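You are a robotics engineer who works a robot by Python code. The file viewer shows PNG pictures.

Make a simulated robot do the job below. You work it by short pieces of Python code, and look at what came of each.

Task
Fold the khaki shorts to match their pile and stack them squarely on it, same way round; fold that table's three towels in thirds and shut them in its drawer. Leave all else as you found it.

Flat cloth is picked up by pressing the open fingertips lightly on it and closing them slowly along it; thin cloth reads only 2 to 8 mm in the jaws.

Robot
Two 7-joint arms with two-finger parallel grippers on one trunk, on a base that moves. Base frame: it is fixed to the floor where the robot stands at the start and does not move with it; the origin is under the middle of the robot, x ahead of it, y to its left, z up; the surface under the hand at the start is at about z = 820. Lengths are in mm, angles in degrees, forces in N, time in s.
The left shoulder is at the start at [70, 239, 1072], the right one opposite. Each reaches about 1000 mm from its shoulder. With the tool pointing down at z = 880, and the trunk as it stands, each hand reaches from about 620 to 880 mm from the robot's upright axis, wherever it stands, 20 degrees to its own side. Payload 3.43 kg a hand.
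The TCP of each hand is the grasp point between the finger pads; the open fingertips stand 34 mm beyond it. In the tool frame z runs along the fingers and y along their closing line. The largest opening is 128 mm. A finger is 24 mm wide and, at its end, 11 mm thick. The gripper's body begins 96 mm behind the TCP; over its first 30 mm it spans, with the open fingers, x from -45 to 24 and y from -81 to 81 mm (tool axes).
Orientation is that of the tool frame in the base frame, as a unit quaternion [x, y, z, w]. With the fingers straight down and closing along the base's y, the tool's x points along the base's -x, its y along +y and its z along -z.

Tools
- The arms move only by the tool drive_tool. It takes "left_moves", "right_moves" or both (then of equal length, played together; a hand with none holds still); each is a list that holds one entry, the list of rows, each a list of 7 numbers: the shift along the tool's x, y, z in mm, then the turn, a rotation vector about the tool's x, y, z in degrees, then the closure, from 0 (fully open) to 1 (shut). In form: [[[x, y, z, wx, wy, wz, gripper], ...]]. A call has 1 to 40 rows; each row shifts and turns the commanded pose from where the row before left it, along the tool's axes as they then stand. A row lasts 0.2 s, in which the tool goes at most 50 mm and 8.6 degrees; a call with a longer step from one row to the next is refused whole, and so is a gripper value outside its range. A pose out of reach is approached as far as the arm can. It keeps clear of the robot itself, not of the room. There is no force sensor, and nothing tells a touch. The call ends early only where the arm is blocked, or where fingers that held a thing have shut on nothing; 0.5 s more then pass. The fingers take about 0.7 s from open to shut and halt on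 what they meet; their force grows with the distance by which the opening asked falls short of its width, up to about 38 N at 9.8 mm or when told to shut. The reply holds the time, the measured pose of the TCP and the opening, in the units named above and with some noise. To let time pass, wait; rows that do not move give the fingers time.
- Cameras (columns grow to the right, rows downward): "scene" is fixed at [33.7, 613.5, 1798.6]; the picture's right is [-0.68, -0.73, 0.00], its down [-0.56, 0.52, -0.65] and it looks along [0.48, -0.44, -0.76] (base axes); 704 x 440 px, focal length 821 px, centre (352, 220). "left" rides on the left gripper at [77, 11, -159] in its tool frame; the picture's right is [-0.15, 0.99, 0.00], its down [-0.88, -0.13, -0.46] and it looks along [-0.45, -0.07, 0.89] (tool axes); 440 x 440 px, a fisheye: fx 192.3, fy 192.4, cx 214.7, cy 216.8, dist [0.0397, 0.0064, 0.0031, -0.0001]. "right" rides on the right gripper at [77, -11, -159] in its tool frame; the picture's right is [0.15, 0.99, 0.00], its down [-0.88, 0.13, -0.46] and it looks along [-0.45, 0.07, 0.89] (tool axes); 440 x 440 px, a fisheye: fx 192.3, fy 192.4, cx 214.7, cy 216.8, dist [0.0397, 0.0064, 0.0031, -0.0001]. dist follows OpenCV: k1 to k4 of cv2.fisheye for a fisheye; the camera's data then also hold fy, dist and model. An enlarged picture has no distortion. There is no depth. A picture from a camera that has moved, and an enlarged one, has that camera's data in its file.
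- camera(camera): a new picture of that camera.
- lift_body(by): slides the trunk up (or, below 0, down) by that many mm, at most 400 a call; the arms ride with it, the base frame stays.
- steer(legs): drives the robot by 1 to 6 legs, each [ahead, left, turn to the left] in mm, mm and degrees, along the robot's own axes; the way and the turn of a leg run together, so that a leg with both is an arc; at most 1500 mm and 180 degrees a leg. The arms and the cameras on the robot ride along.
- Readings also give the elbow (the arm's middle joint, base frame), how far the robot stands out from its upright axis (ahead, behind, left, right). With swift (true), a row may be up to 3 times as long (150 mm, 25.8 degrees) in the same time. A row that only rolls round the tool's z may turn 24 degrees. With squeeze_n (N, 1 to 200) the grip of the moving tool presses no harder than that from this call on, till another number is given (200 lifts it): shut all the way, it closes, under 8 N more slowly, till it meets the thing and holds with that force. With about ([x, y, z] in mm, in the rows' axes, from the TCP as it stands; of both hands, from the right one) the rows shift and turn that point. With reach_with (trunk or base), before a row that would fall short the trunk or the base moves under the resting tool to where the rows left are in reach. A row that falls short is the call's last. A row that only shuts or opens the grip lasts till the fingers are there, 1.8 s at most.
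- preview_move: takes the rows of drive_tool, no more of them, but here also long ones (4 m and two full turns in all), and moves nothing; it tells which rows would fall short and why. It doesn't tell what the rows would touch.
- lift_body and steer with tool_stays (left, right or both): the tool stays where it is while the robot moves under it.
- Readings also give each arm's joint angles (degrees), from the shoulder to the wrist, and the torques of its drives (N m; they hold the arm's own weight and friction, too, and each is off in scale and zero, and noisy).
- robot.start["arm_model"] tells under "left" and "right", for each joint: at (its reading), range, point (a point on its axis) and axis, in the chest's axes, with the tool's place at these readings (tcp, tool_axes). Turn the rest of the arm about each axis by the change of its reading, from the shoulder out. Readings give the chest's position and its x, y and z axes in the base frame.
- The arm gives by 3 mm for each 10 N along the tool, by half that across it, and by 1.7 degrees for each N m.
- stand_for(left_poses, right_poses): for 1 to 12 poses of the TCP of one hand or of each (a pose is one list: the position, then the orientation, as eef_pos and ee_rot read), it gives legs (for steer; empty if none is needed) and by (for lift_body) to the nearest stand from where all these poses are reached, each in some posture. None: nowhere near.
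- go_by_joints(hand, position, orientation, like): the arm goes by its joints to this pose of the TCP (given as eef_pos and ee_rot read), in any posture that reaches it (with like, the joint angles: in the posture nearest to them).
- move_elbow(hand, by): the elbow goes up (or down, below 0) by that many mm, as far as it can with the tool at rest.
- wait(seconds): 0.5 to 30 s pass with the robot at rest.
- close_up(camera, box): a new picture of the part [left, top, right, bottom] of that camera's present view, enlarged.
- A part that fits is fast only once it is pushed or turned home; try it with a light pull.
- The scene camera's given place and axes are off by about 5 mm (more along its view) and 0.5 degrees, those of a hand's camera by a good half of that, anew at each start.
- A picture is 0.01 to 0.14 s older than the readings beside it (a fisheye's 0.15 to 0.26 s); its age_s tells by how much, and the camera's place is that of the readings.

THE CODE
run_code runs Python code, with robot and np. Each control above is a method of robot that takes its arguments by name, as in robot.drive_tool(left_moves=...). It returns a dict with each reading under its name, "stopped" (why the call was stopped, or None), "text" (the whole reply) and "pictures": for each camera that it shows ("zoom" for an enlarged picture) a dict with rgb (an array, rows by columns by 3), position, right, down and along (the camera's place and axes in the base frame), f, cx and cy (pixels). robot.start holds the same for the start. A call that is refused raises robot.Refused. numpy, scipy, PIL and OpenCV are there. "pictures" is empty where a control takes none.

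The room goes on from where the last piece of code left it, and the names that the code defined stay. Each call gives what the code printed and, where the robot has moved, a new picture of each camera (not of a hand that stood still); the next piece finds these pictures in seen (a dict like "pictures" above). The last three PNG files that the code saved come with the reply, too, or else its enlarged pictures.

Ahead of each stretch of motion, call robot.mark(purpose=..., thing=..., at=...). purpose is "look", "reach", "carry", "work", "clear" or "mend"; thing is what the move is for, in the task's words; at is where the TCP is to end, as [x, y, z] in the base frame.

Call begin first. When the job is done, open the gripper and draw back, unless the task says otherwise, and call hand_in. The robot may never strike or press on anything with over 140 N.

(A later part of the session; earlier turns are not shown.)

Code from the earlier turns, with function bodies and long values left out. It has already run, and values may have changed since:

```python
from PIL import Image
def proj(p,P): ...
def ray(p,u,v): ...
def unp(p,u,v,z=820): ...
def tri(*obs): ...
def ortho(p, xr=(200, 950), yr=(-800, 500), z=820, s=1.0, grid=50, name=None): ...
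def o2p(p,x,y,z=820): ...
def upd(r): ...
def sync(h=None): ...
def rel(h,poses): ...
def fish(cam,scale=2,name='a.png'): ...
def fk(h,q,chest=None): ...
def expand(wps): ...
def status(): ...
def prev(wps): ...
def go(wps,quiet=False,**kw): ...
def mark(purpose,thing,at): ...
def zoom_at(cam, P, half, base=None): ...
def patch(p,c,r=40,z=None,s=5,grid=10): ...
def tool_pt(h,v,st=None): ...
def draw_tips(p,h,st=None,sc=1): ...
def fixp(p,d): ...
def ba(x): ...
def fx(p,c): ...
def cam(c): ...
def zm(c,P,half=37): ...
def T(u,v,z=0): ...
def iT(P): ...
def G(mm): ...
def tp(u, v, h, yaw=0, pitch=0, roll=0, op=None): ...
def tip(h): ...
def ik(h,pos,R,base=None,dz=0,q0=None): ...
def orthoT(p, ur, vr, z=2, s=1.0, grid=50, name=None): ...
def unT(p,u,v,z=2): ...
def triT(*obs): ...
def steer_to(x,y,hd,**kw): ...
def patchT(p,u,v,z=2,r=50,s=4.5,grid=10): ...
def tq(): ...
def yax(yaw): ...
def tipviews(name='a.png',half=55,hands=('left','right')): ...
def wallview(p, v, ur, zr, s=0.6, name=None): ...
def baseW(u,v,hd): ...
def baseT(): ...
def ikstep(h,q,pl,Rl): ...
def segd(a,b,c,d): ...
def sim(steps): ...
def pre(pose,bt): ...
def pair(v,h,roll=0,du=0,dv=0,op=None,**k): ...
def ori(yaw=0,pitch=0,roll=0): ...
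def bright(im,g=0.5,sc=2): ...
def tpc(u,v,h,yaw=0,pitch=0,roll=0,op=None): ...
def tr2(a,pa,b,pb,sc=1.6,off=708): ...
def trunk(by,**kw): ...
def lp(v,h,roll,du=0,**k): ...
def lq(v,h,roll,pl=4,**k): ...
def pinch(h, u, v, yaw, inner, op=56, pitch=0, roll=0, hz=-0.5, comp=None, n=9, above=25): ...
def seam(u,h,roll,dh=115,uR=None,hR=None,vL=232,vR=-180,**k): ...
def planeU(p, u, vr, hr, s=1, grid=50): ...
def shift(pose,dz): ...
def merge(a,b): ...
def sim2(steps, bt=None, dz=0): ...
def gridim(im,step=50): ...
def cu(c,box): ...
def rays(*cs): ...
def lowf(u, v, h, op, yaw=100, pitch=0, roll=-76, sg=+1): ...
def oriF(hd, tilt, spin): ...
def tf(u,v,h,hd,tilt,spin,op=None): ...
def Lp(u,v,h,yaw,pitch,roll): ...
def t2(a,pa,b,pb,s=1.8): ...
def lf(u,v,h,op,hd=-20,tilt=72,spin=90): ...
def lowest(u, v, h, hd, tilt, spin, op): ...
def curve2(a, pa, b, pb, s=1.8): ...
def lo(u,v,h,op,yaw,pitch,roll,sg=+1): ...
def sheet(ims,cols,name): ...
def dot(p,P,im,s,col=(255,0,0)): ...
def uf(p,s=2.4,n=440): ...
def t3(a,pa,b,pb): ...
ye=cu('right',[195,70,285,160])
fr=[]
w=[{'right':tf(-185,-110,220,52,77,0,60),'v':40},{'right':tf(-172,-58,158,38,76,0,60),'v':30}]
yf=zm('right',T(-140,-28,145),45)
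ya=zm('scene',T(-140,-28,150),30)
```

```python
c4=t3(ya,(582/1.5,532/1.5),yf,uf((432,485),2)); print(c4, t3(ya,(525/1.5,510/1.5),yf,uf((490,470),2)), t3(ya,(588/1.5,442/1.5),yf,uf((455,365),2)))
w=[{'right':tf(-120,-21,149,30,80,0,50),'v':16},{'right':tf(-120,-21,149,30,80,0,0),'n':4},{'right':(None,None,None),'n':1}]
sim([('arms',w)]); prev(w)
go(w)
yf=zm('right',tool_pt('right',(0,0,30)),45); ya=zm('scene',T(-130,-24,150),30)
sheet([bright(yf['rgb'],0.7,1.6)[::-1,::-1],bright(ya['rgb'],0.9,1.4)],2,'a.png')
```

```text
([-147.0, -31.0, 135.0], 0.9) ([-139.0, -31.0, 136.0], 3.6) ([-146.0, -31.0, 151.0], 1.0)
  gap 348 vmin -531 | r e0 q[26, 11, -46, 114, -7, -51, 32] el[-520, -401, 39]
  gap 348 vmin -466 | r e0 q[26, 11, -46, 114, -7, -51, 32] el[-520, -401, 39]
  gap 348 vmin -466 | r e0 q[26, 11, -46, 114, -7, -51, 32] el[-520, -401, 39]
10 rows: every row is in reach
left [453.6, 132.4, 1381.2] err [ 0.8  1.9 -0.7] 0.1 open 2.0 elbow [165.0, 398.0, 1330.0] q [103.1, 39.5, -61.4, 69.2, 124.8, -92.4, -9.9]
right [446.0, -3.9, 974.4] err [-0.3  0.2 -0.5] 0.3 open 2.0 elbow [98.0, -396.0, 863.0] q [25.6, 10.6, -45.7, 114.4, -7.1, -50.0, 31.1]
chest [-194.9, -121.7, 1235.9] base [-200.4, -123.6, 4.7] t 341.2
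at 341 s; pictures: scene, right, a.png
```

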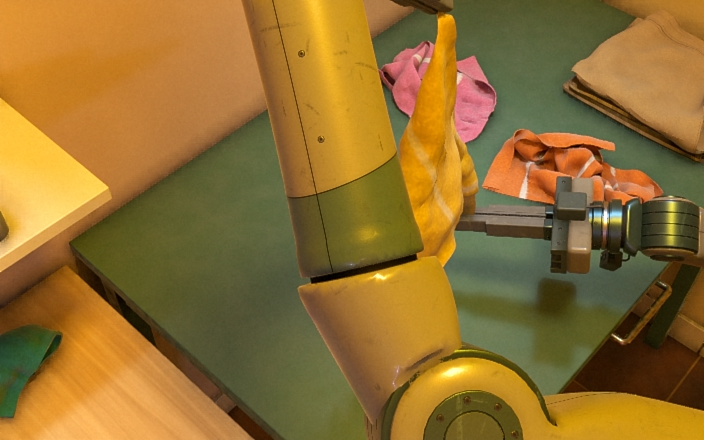

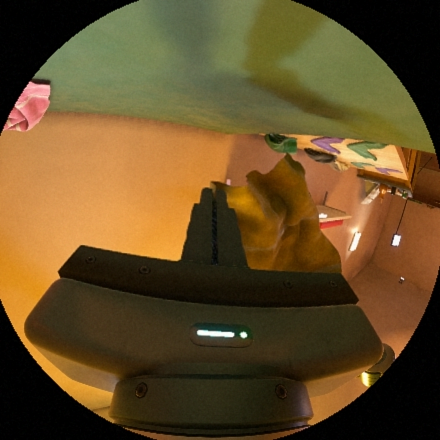

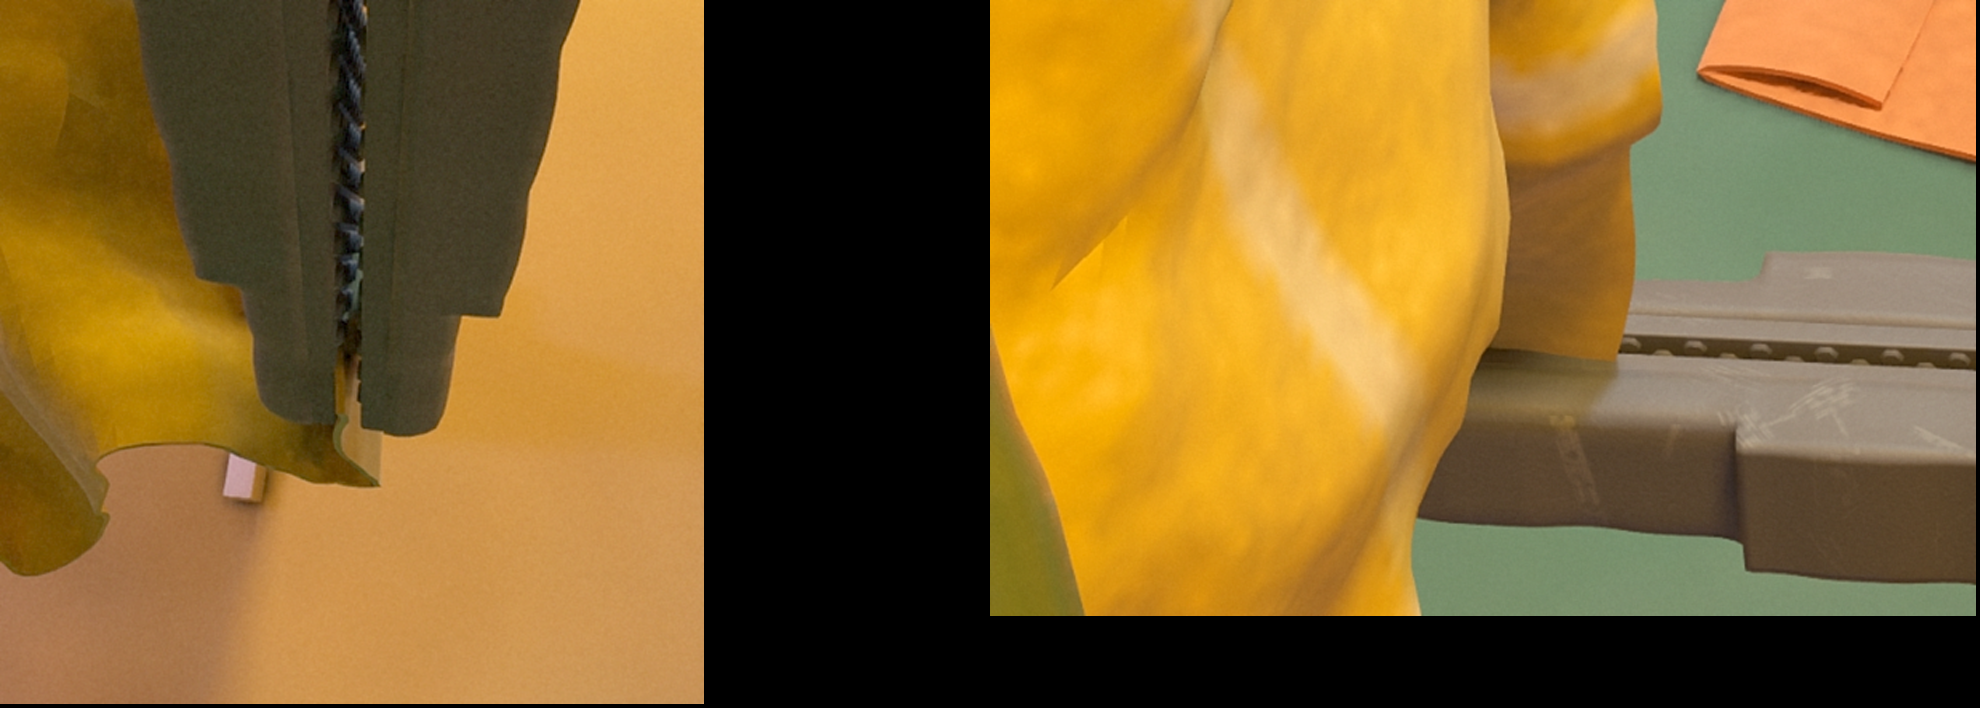

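```python
bt=(-850,40,0)
Ls=tf(-40,240,360,-65,48,25); Rs=tpc(-40,-160,360,88,18,-28)
spread=[{'left':tf(-85,100,490,-80,50,28),'right':tf(-75,-170,235,42,66,12),'v':40},
        {'left':pre(Ls,bt),'right':pre(Rs,bt),'v':40}]
lay=[{'left':tf(-45,240,262,-62,48,25),'right':tpc(-45,-160,262,88,16,-28),'v':25},
     {'left':tf(-170,240,140,-55,48,35),'right':tpc(-170,-160,140,90,12,-40),'v':25},
     {'left':tf(-300,240,14,-45,48,45),'right':tpc(-300,-160,16,92,6,-58),'v':25}]
def span(w):
    o=expand(w); return [int(np.linalg.norm(a[0]+a[1].apply([0,0,34])-b[0]-b[1].apply([0,0,34]))) for a,b in zip(o['left'],o['right'])]
print(span(spread))
sim([('arms',spread),('base',bt),('arms',lay)])
```

```text
[385, 373, 367, 366, 371, 361, 356, 355, 359, 368, 382, 399]
  gap 331 vmin -659 | l e0 q[99, 40, -62, 65, 121, -90, -16] el[-393, 390, 482] | r e0 q[53, 39, -49, 115, 46, -52, 11] el[-435, -594, 218]
  gap 329 vmin -673 | l e0 q[90, 39, -67, 66, 110, -73, -14] el[-380, 382, 426] | r e0 q[91, 35, -63, 78, 80, -85, -51] el[-357, -563, 435]
base (-850, 40, 0) {'left': array([-43.8, 236.4, 360. ]), 'right': array([ -43.8, -163.6,  360. ])}
  gap 348 vmin -498 | l e0 q[81, 43, -69, 73, 107, -63, -13] el[-445, 544, 374] | r e0 q[83, 36, -66, 84, 74, -79, -48] el[-418, -433, 384]
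  gap 348 vmin -576 | l e0 q[69, 58, -76, 106, 89, -42, 22] el[-542, 625, 331] | r e0 q[67, 50, -71, 120, 46, -71, -24] el[-500, -511, 303]
  gap 348 vmin -591 | l e0 q[44, 66, -74, 126, 39, -34, 73] el[-628, 653, 272] | r e0 q[37, 53, -81, 136, -13, -74, -5] el[-602, -524, 189]
at 341 s; pictures: none, as the robot has not moved
```

```python
prev(spread)
mark('work','yellow towel (spread it)',Rs[0])
go(spread,quiet=True)
r=steer_to(*baseW(*bt)); print(baseT(),tip('left'),tip('right'))
ps=cam('scene'); pl=cam('left'); pr=cam('right')
Image.fromarray(bright(zm('scene',T(-40,40,230),200)['rgb'],0.9,2)).save('a.png')
```

```text
12 rows: every row is in reach
left [523.4, 301.8, 1201.1] err [0. 0. 0.] 0.0 open 2.3 elbow [123.0, 539.0, 1245.0] q [89.4, 39.5, -66.2, 67.1, 109.6, -72.4, -13.2]
right [549.5, -128.9, 1208.8] err [0. 0. 0.] 0.0 open 2.0 elbow [214.0, -407.0, 1258.0] q [91.1, 35.0, -62.8, 79.1, 79.5, -84.8, -50.7]
chest [-251.0, 19.9, 1235.3] base [-255.9, 22.1, 4.4] t 346.5
(np.float64(-847.2), np.float64(42.2), 0.0) [-37.9 238.3 358.5] [ -40.2 -160.1  360.3]
at 347 s; pictures: scene, right, left, a.png
```

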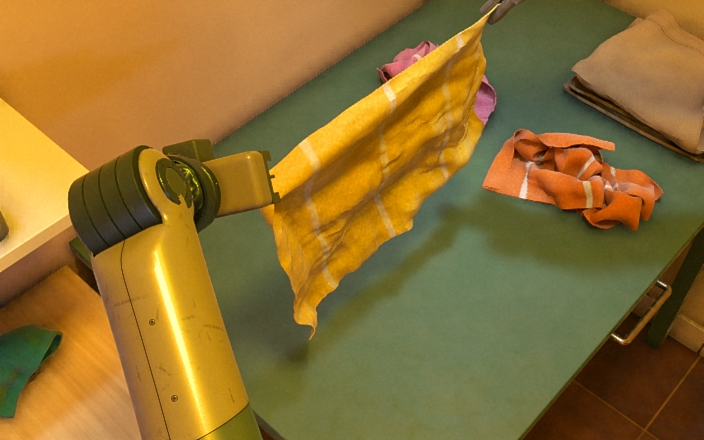

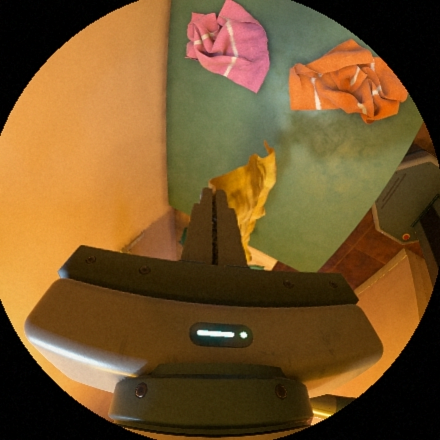

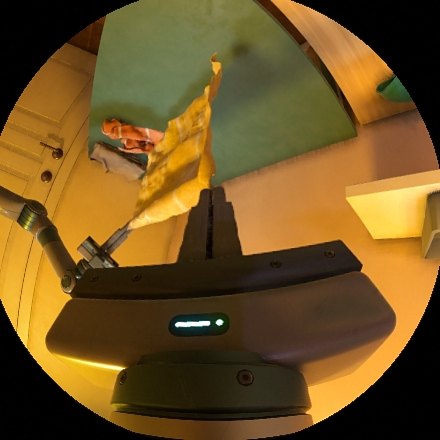

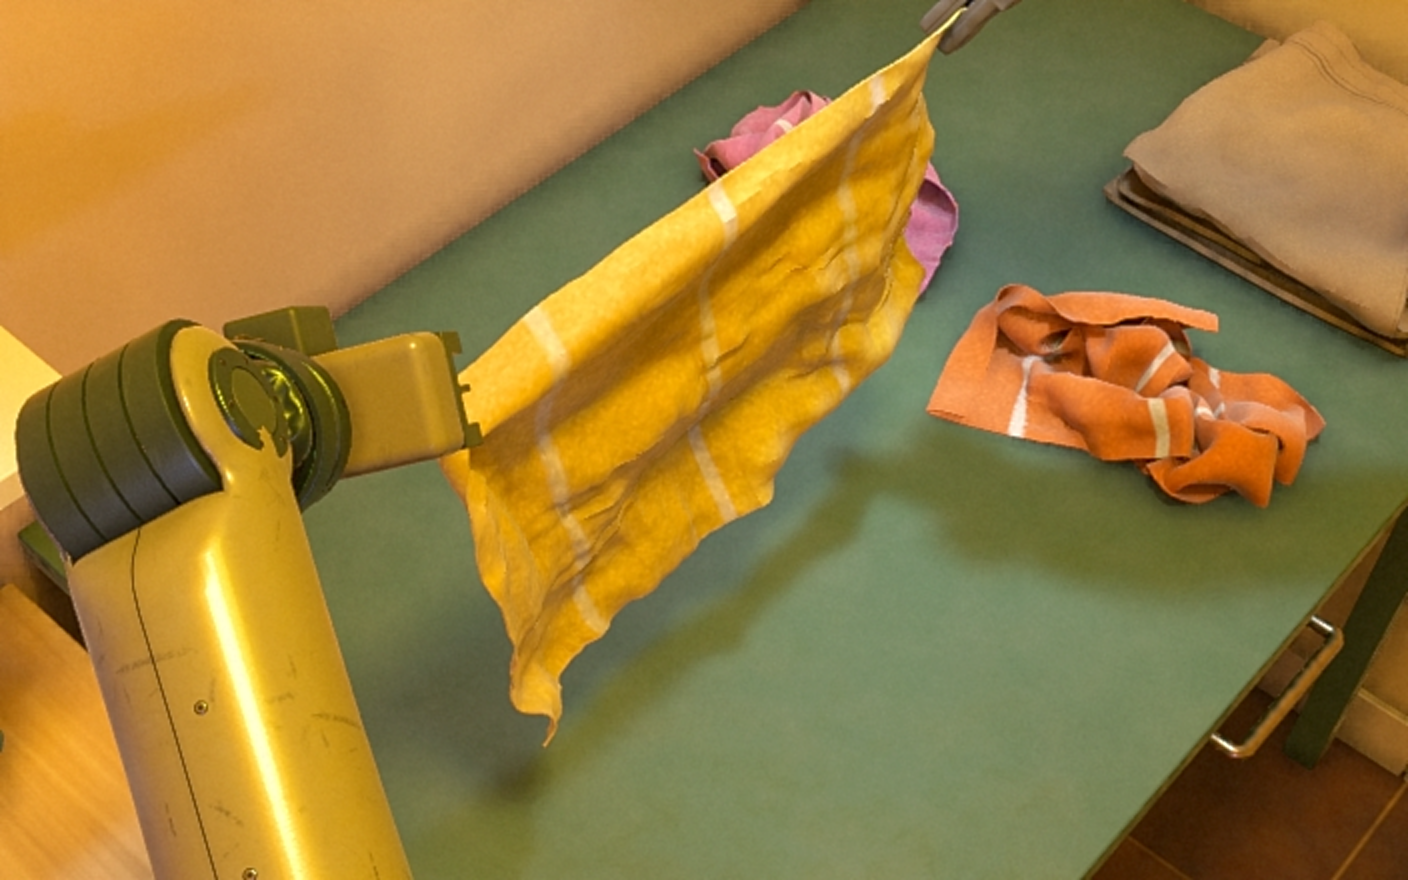

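```python
lay=[{'left':tf(-250,240,345,-65,45,22),'right':tpc(-250,-161,345,88,18,-15),'v':42},
     {'left':tf(-345,240,290,-65,42,20),'right':tpc(-345,-161,290,88,18,-5),'v':32},
     {'left':tf(-345,240,225,-65,42,20),'right':tpc(-345,-161,225,88,18,-3),'v':24},
     {'left':tf(-285,240,200,-65,42,22),'right':tpc(-285,-162,200,88,18,-3),'v':24},
     {'left':tf(-185,240,112,-62,42,25),'right':tpc(-185,-162,112,88,16,-3),'v':26},
     {'left':tf(-85,240,18,-58,42,30),'right':tpc(-85,-162,16,88,14,-6),'v':26}]
sim([('arms',lay)]); prev(lay)
```

```text
gap 348 vmin -563 | l e0 q[87, 62, -66, 114, 107, -66, 9] el[-547, 643, 414] | r e0 q[90, 48, -59, 111, 95, -96, -26] el[-464, -498, 426]
  gap 348 vmin -590 | l e0 q[83, 71, -67, 132, 103, -62, 16] el[-606, 674, 406] | r e0 q[85, 53, -59, 123, 103, -95, -16] el[-492, -525, 403]
  gap 348 vmin -595 | l e0 q[76, 72, -71, 133, 95, -55, 14] el[-616, 677, 385] | r e0 q[78, 54, -62, 125, 98, -91, -18] el[-501, -531, 369]
  gap 348 vmin -590 | l e0 q[75, 67, -73, 123, 95, -54, 10] el[-580, 659, 369] | r e0 q[76, 50, -64, 114, 94, -90, -26] el[-482, -512, 355]
  gap 348 vmin -570 | l e0 q[69, 57, -76, 104, 92, -49, 3] el[-527, 619, 326] | r e0 q[72, 42, -69, 94, 85, -86, -40] el[-446, -464, 319]
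  gap 348 vmin -519 | l e0 q[64, 44, -76, 79, 96, -45, -5] el[-473, 553, 275] | r e0 q[69, 31, -72, 68, 79, -77, -55] el[-409, -392, 286]
28 rows: every row is in reach
at 348 s; pictures: scene
```

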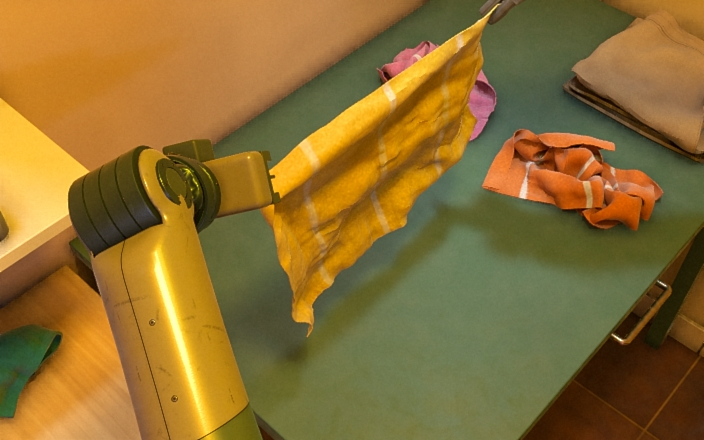

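```python
mark('work','yellow towel (lay it flat)',lay[-1]['right'][0])
go(lay)
ps=cam('scene'); pl=cam('left'); pr=cam('right')
sheet([orthoT(ps,(-400,20),(-260,320),z=4,s=1.6,grid=50),orthoT(pl,(-400,20),(-260,320),z=4,s=1.6,grid=50)],2,'a.png')
sheet([bright(pl['rgb'],0.9,2),bright(pr['rgb'],0.9,2)],2,'b.png')
```

```text
left [474.2, 295.4, 864.1] err [-1.1 -0.7  0.8] 0.4 open 2.3 elbow [71.0, 560.0, 1096.0] q [63.5, 43.9, -75.4, 79.2, 95.1, -44.7, -4.8]
right [516.5, -130.9, 869.1] err [-0.1  0.5  0.3] 0.2 open 2.0 elbow [208.0, -375.0, 1110.0] q [69.3, 30.3, -71.2, 67.5, 78.3, -77.3, -55.4]
chest [-252.2, 20.2, 1235.8] base [-255.9, 22.0, 4.4] t 354.8
at 355 s; pictures: scene, right, left, a.png, b.png
```

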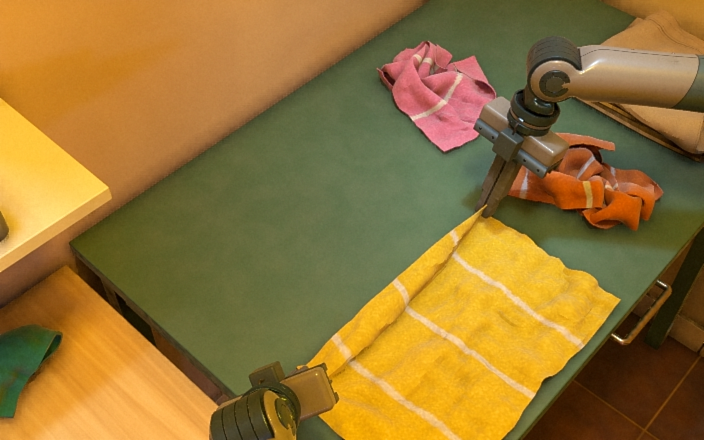

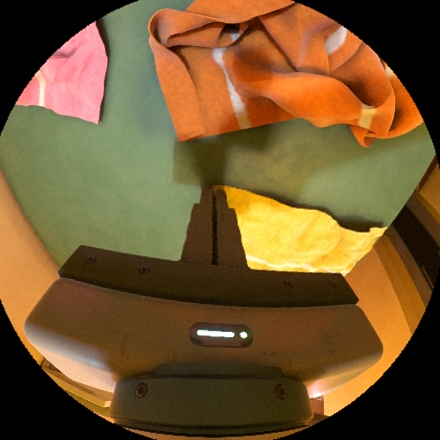

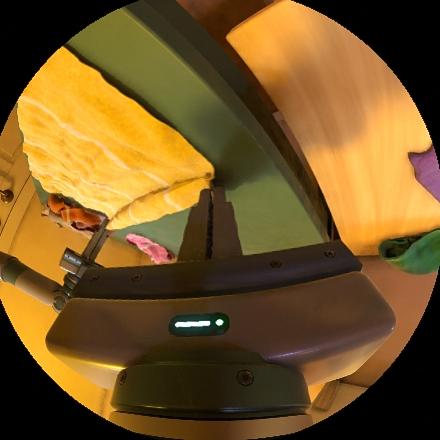

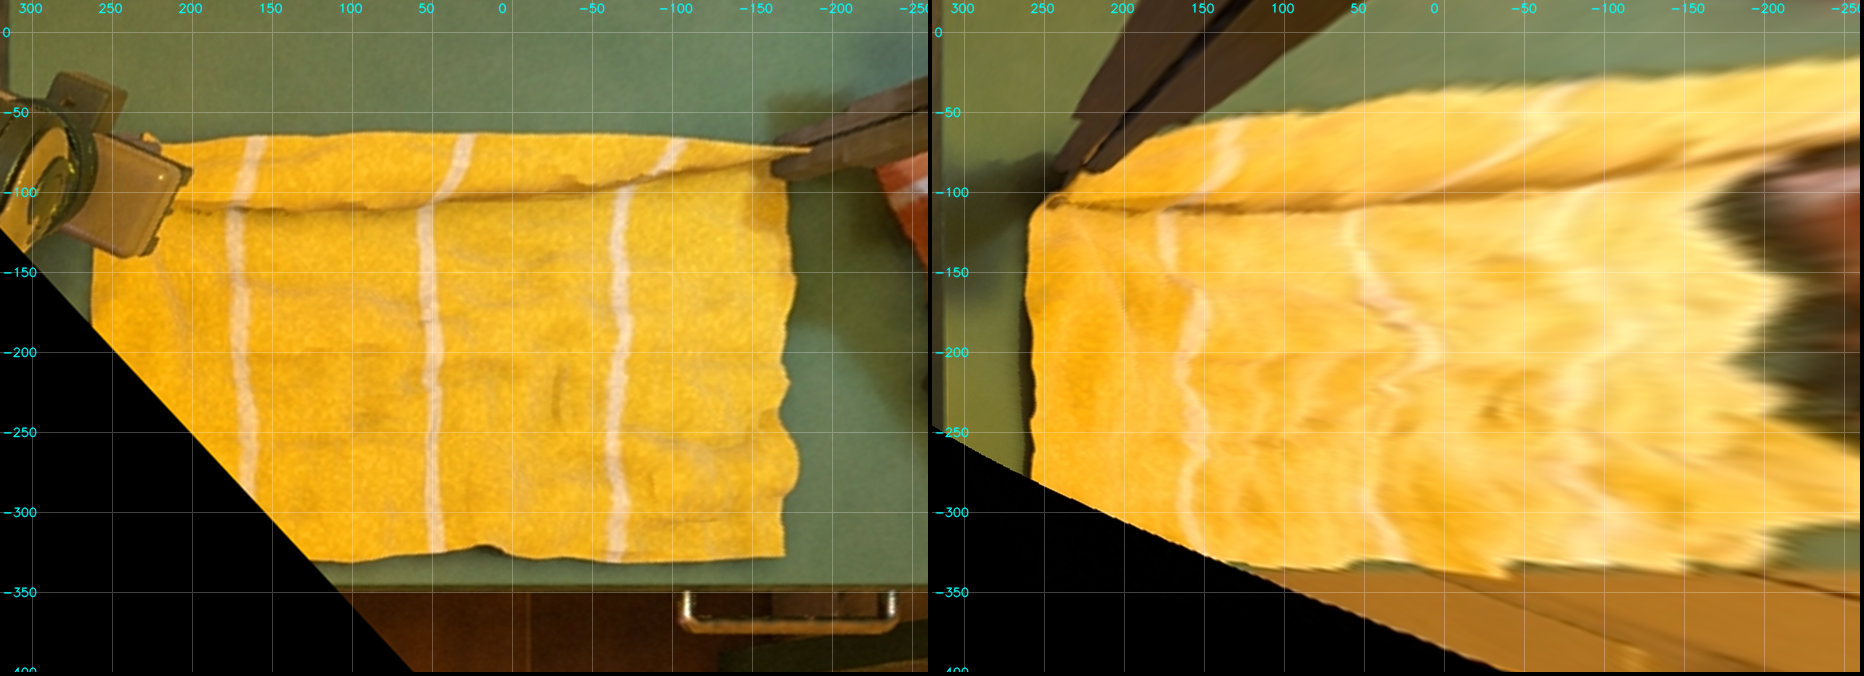

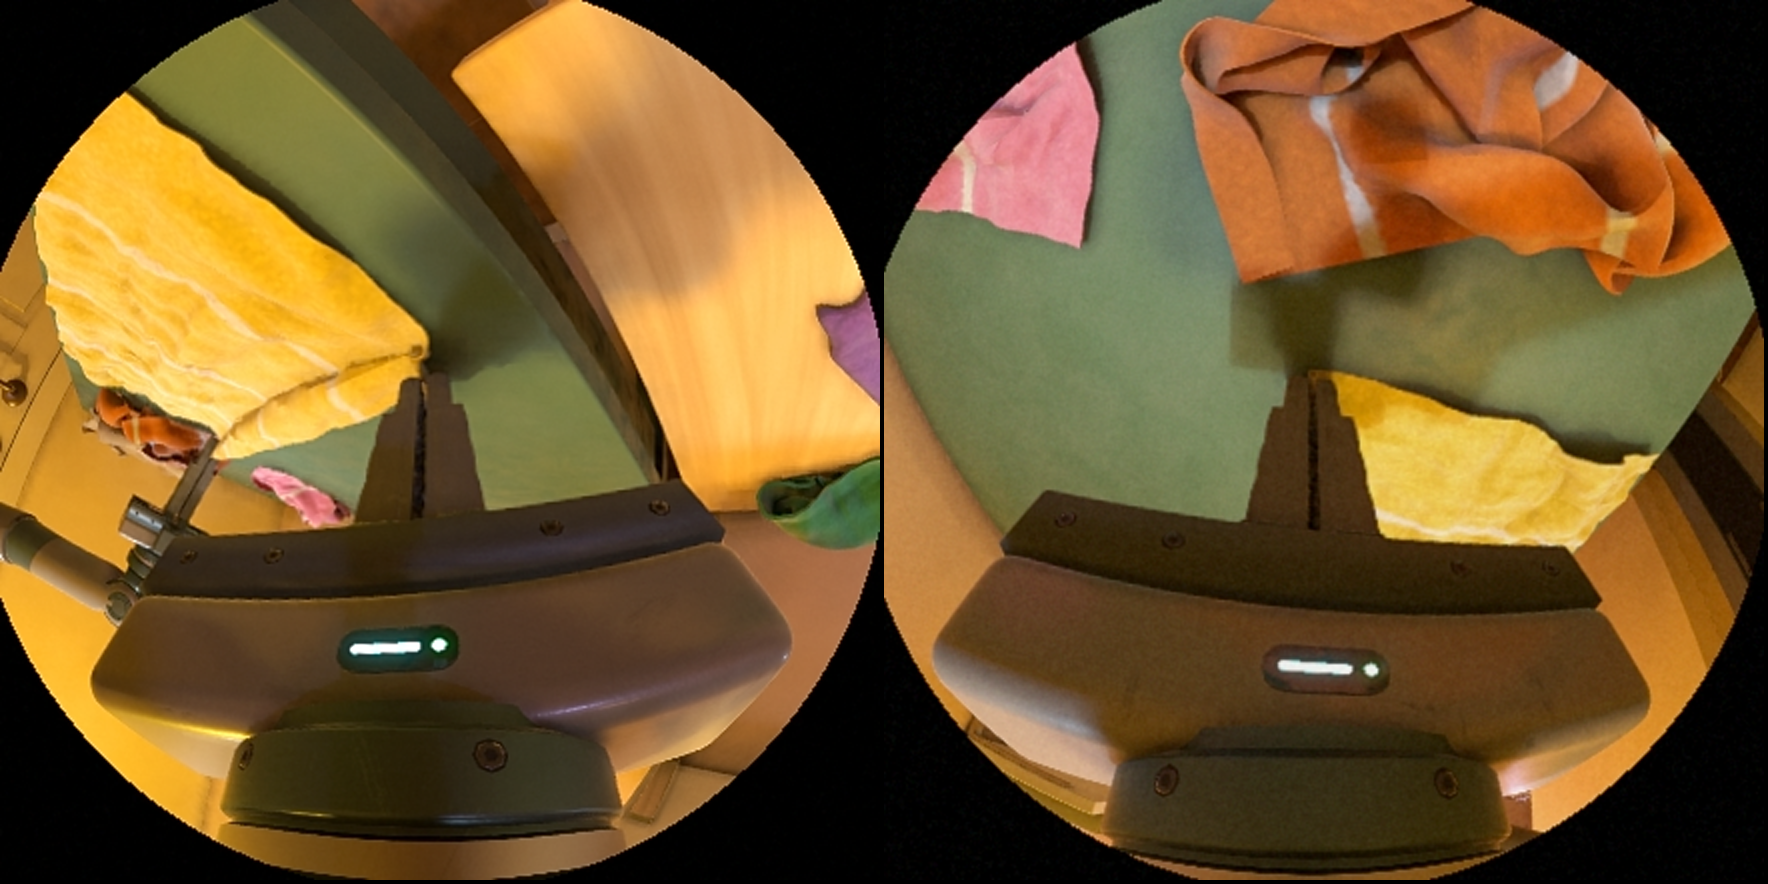

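```python
rel_=[{'left':tf(-76,246,16,-58,42,30),'right':tpc(-72,-163,10,88,12,0),'n':2},
      {'right':tpc(-70,-163,11,88,12,0,26),'n':2},
      {'right':tpc(-66,-166,55,86,12,-4,30),'v':24},
      {'left':tf(-76,246,16,-42,35,28),'right':tpc(-240,0,110,50,16,-6,46),'v':48},
      {'right':tp(-318,255,60,10,16,4,46),'v':48}]
dn,cl=pinch('right',-314,259,6,-1,op=46,pitch=14,hz=-1,above=25)
f1=[{'left':tpc(-78,215,70,-10,26,-10),'right':tpc(-314,205,66,6,16,0)},
    {'left':tpc(-78,125,135,-8,28,0),'right':tpc(-314,122,120,4,16,10)},
    {'left':tpc(-78,-8,22,-6,32,14),'right':tpc(-314,6,16,0,16,35)}]
sim([('arms',rel_+dn+cl+f1)]); prev(rel_)
```

```text
gap 348 vmin -434 | l e0 q[64, 43, -75, 76, 97, -46, -8] el[-471, 548, 272] | r e0 q[72, 24, -72, 53, 81, -82, -62] el[-387, -345, 295]
  gap 348 vmin -409 | r e0 q[72, 24, -72, 53, 81, -82, -62] el[-386, -343, 296]
  gap 348 vmin -434 | r e0 q[74, 27, -72, 61, 80, -82, -55] el[-392, -369, 313]
  gap 221 vmin -461 | l e0 q[68, 43, -82, 84, 76, -47, 27] el[-460, 546, 294] | r e0 q[71, 26, -73, 111, 64, -93, 28] el[-393, -358, 293]
  gap 62 vmin -383 | r e0 q[64, -9, -76, 92, 48, -102, 80] el[-396, -102, 234]
  gap 58 vmin -265 | r e0 q[62, -12, -78, 84, 47, -102, 81] el[-406, -79, 227]
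  gap 63 vmin -265 | r e0 q[61, -12, -80, 83, 45, -99, 81] el[-412, -81, 215]
  gap 64 vmin -265 | r e0 q[61, -9, -80, 86, 45, -100, 81] el[-408, -99, 212]
  gap 68 vmin -265 | r e0 q[61, -9, -80, 86, 45, -100, 81] el[-408, -99, 212]
  gap 62 vmin -265 | l e0 q[76, 38, -84, 89, 69, -61, 46] el[-426, 516, 332] | r e0 q[64, -5, -76, 97, 48, -107, 84] el[-390, -128, 235]
  gap 46 vmin -298 | l e0 q[84, 26, -87, 91, 61, -75, 60] el[-376, 434, 374] | r e0 q[63, 8, -66, 114, 54, -107, 86] el[-387, -233, 229]
  gap 33 vmin -499 | l e0 q[78, 1, -98, 72, 45, -79, 69] el[-356, 255, 316] | r e0 q[38, 37, -56, 123, 52, -70, 73] el[-536, -434, 141]
18 rows: every row is in reach
at 355 s; pictures: scene
```

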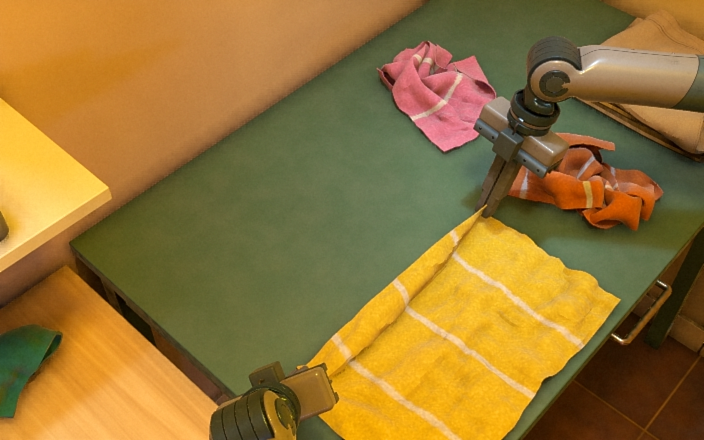

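```python
mark('reach','yellow towel near-left corner',rel_[-1]['right'][0])
go(rel_)
ps=cam('scene'); pl=cam('left'); pr=cam('right')
zr=zm('right',T(-320,255,2),50)
sheet([orthoT(ps,(-400,20),(-260,320),z=4,s=1.6,grid=50),orthoT(zr,(-390,-250),(190,330),z=4,s=4.8,grid=10)],2,'a.png')
sheet([bright(zm('left',tool_pt('left',(0,0,34)),50)['rgb'],0.9,2),bright(zr['rgb'],0.9,2)],2,'b.png')
```

```text
left [481.3, 297.7, 863.9] err [-0.6  1.4  0. ] 0.4 open 2.0 elbow [87.0, 555.0, 1118.0] q [68.7, 42.9, -82.3, 84.6, 75.4, -46.4, 27.4]
right [246.5, 270.6, 916.1] err [-0.4  0.3  0.2] 0.3 open 46.1 elbow [202.0, -89.0, 1058.0] q [63.9, -8.7, -76.1, 92.6, 47.8, -101.4, 80.5]
chest [-252.3, 22.5, 1235.4] base [-255.9, 22.0, 4.4] t 359.0
at 359 s; pictures: scene, right, left, a.png, b.png
```

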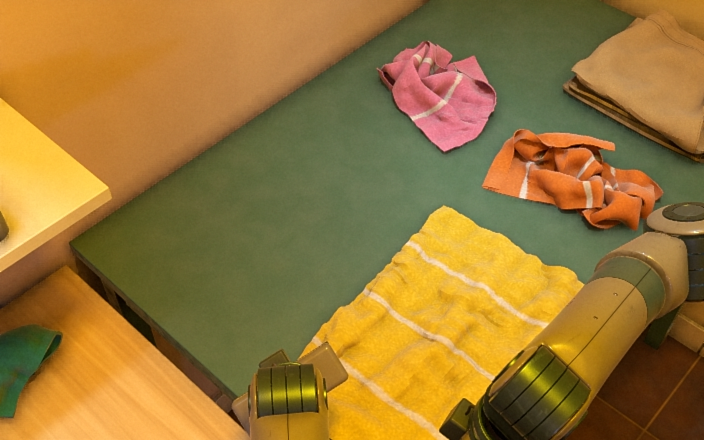

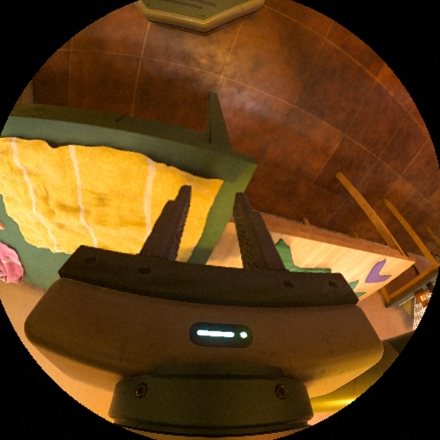

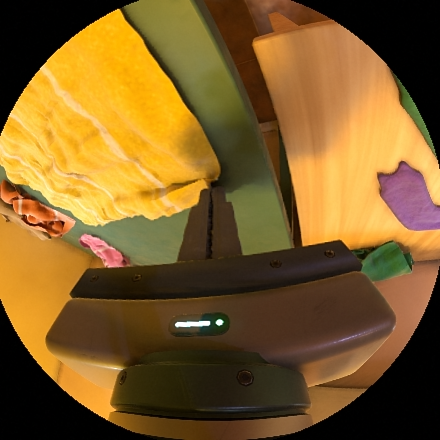

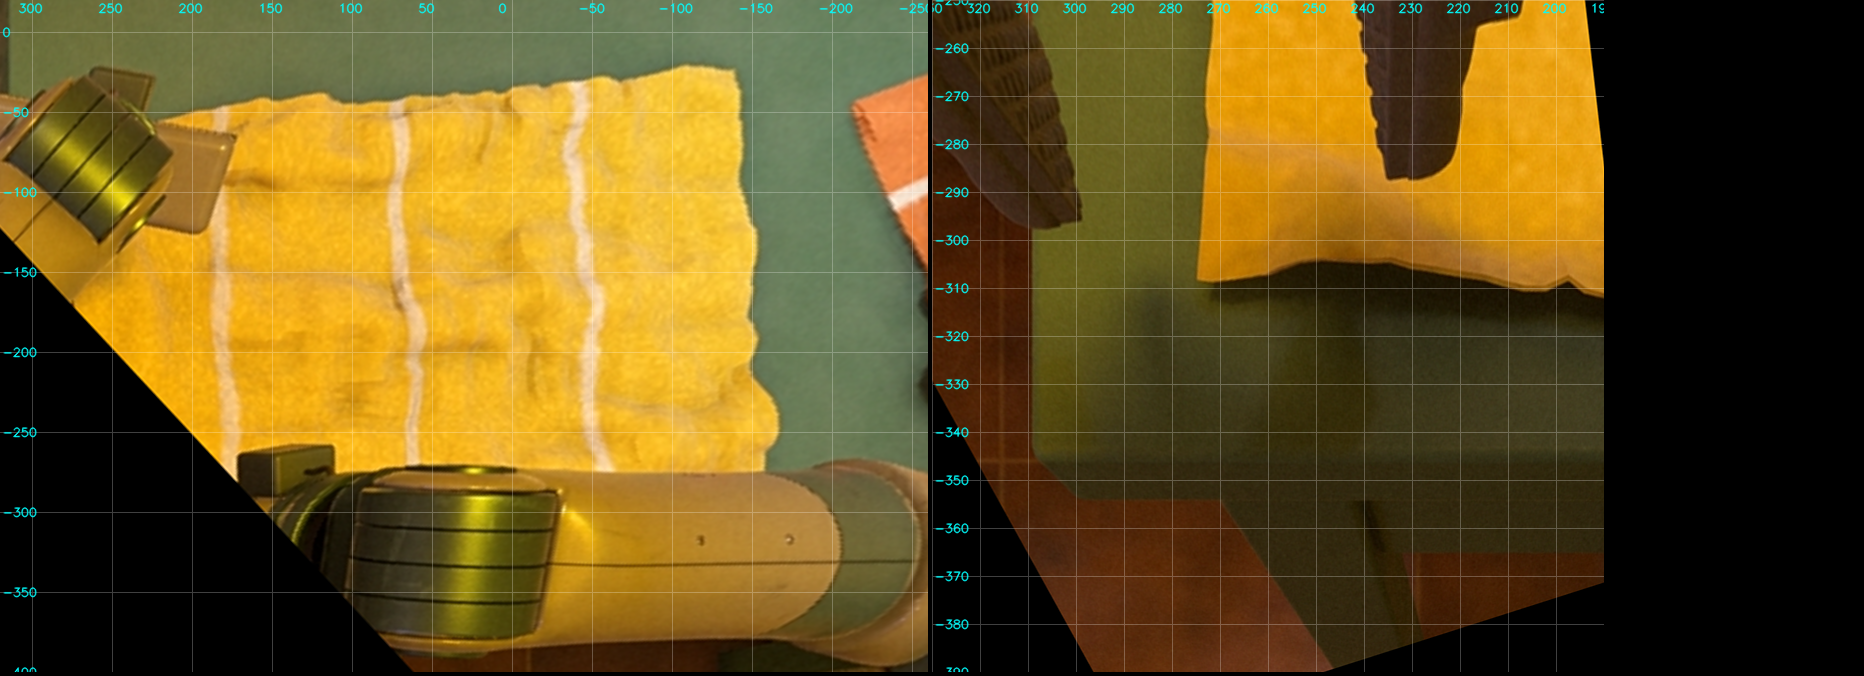

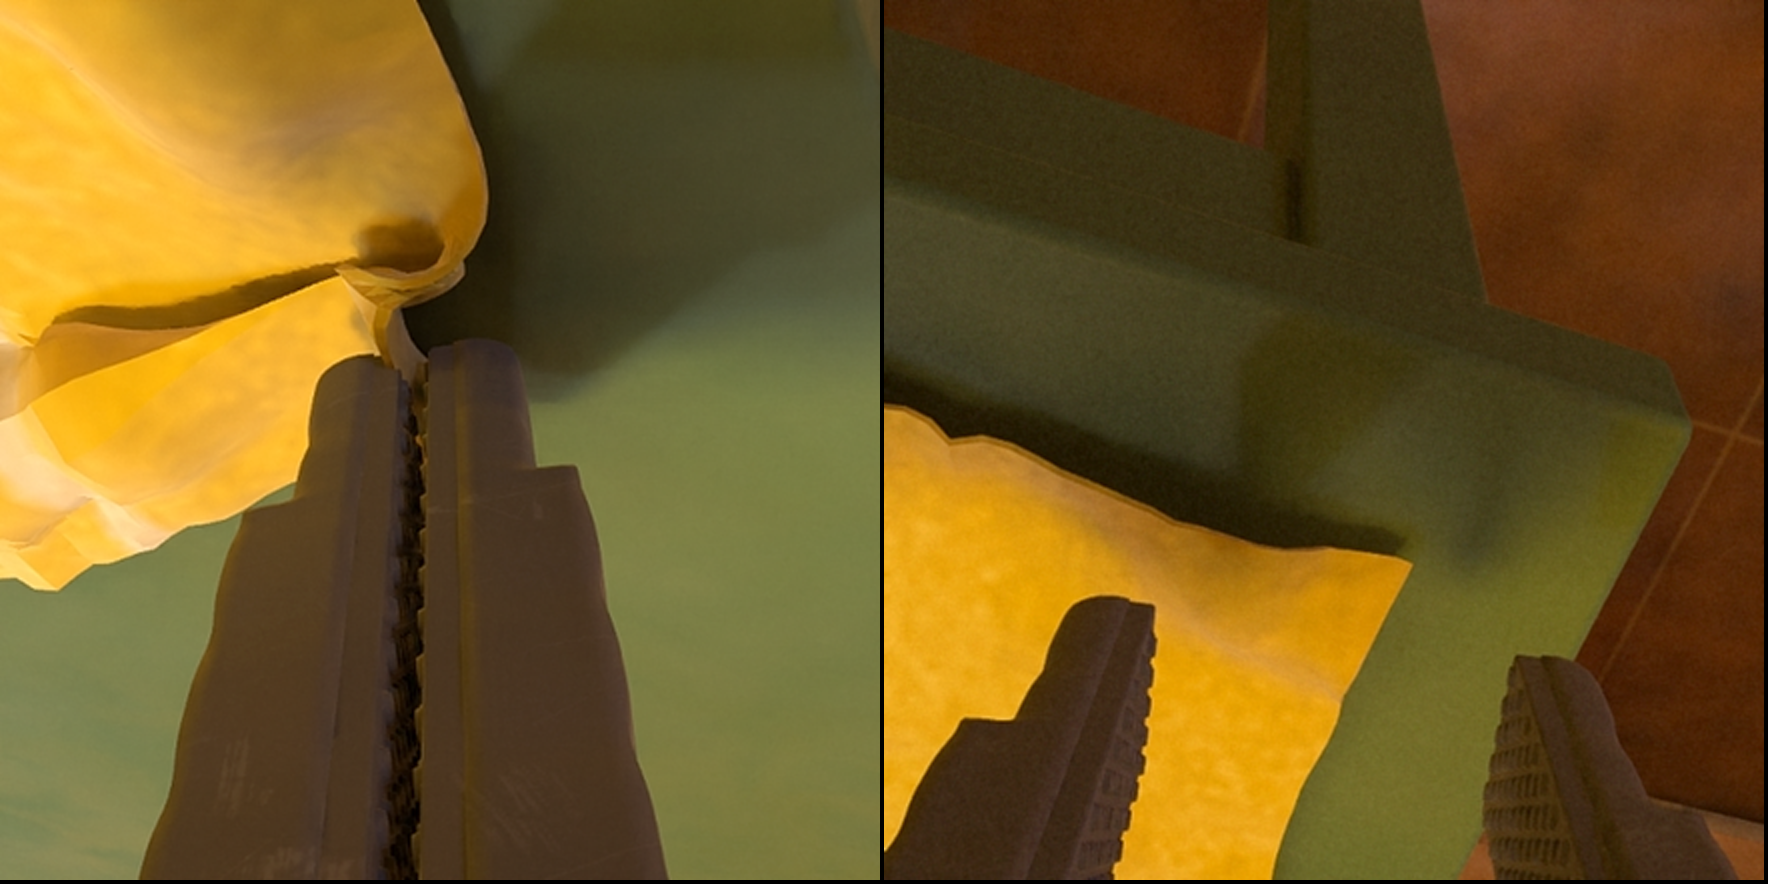

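```python
w=[{'left':tf(-70,254,15,-38,35,28),'n':1},{'left':tf(-69,255,16,-38,35,28,26),'n':2},{'left':tp(-72,266,55,-6,20,-6,46),'right':tp(-300,268,40,4,14,2,46),'v':22}]
prev(w)
mark('reach','yellow towel left corners',w[-1]['left'][0])
go(w)
zl=zm('left',T(-60,262,2),50); zr=zm('right',T(-305,265,2),50); ps=cam('scene')
sheet([orthoT(zl,(-130,10),(190,330),z=4,s=5,grid=10),orthoT(zr,(-370,-230),(190,330),z=4,s=5,grid=10)],2,'a.png')
Image.fromarray(orthoT(ps,(-400,20),(-260,320),z=4,s=1.6,grid=50)).save('b.png')
```

```text
6 rows: every row is in reach
left [487.8, 309.0, 910.8] err [-0.5  0.6 -0.1] 0.2 open 46.1 elbow [128.0, 526.0, 1168.0] q [78.9, 37.6, -86.9, 82.7, 72.6, -66.1, 42.3]
right [265.0, 287.5, 895.2] err [ 0.6  0.6 -0.7] 0.2 open 46.1 elbow [192.0, -62.0, 1059.0] q [63.6, -12.6, -76.4, 82.7, 46.7, -100.7, 81.6]
chest [-251.9, 22.3, 1234.6] base [-255.9, 22.0, 4.4] t 361.7
at 362 s; pictures: scene, right, left, a.png, b.png
```

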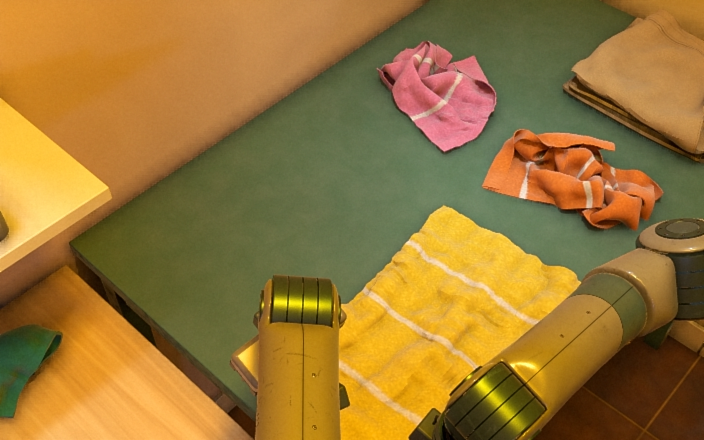

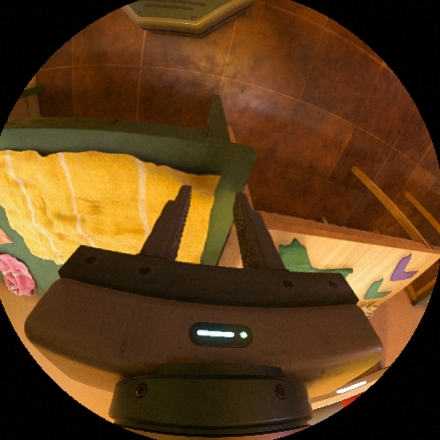

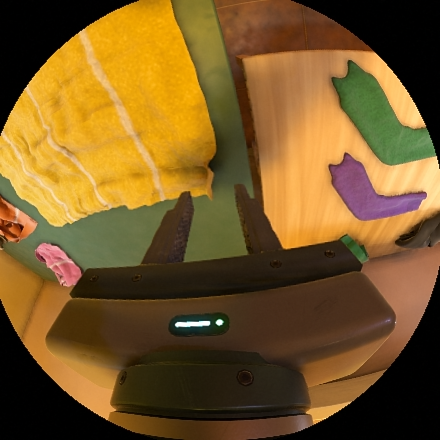

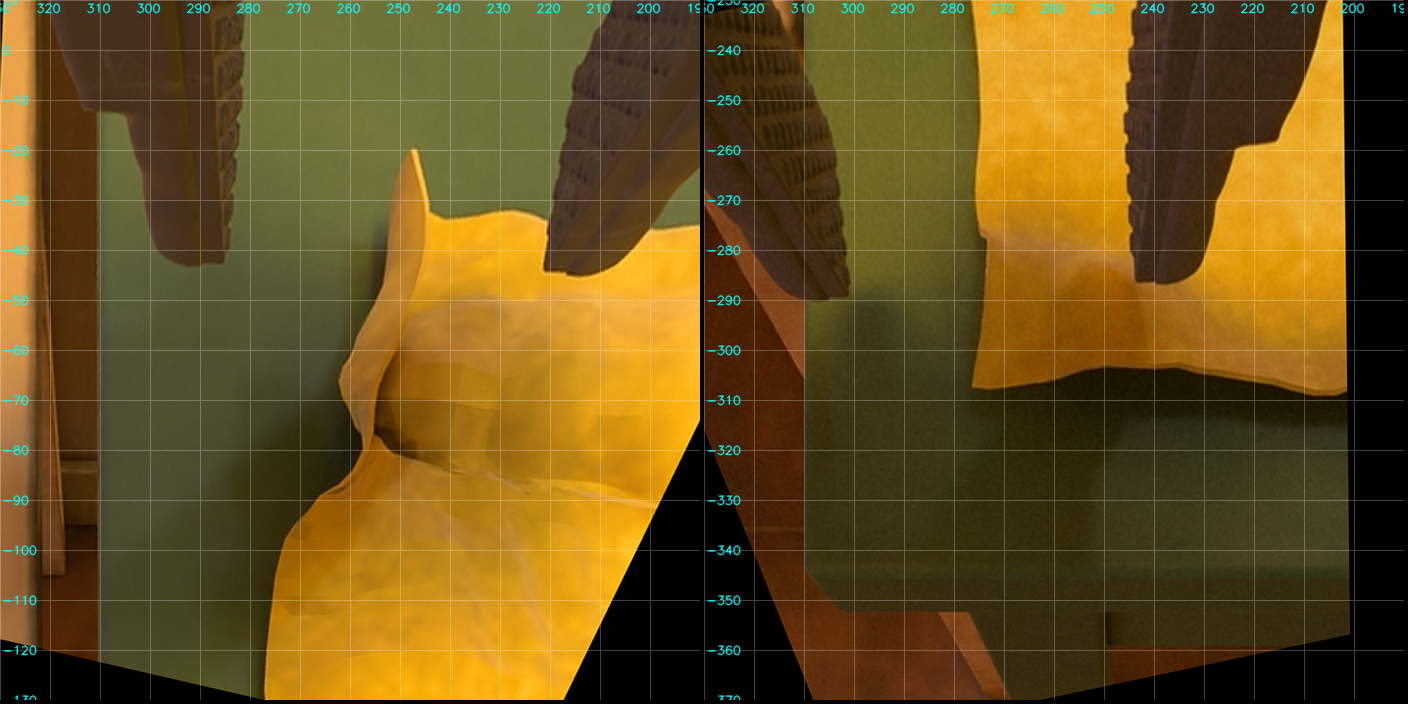

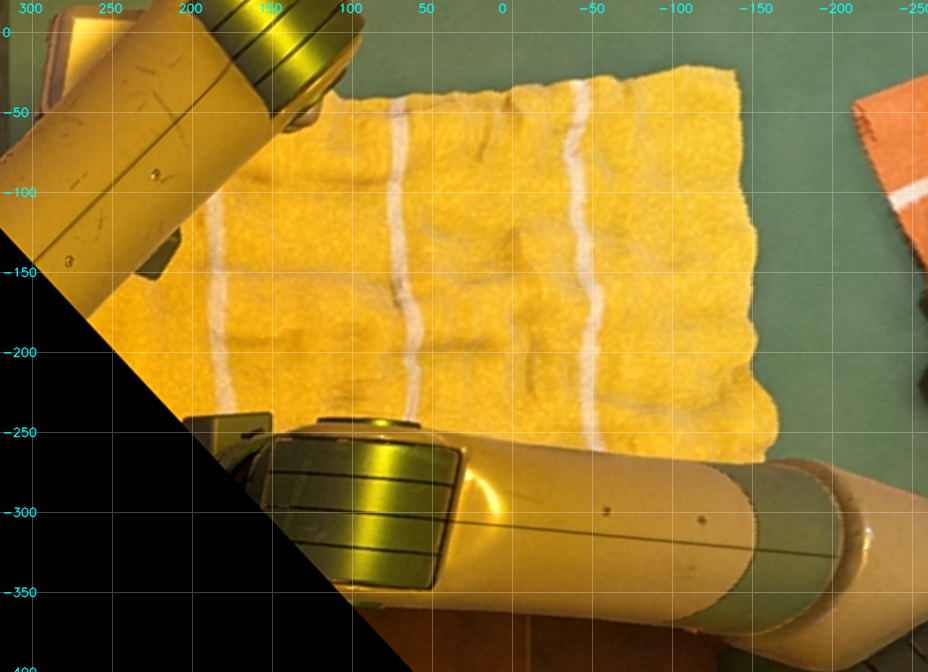

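```python
status()
```

```text
left [487.8, 309.0, 910.8] err [-0.5  0.6 -0.1] 0.2 open 46.1 elbow [128.0, 526.0, 1168.0] q [78.9, 37.6, -86.9, 82.7, 72.6, -66.1, 42.3]
right [265.0, 287.5, 895.2] err [ 0.6  0.6 -0.7] 0.2 open 46.1 elbow [192.0, -62.0, 1059.0] q [63.6, -12.6, -76.4, 82.7, 46.7, -100.7, 81.6]
chest [-251.9, 22.3, 1234.6] base [-255.9, 22.0, 4.4] t 361.7
at 362 s; pictures: none, as the robot has not moved
```

```python
S=cam('scene'); L=cam('left'); Rr=cam('right')
sheet([bright(S['rgb'],0.8,2)],1,'a.png')
sheet([bright(L['rgb'],0.7,2),bright(Rr['rgb'],0.7,2)],2,'b.png')
```

```text
at 362 s; pictures: a.png, b.png
```

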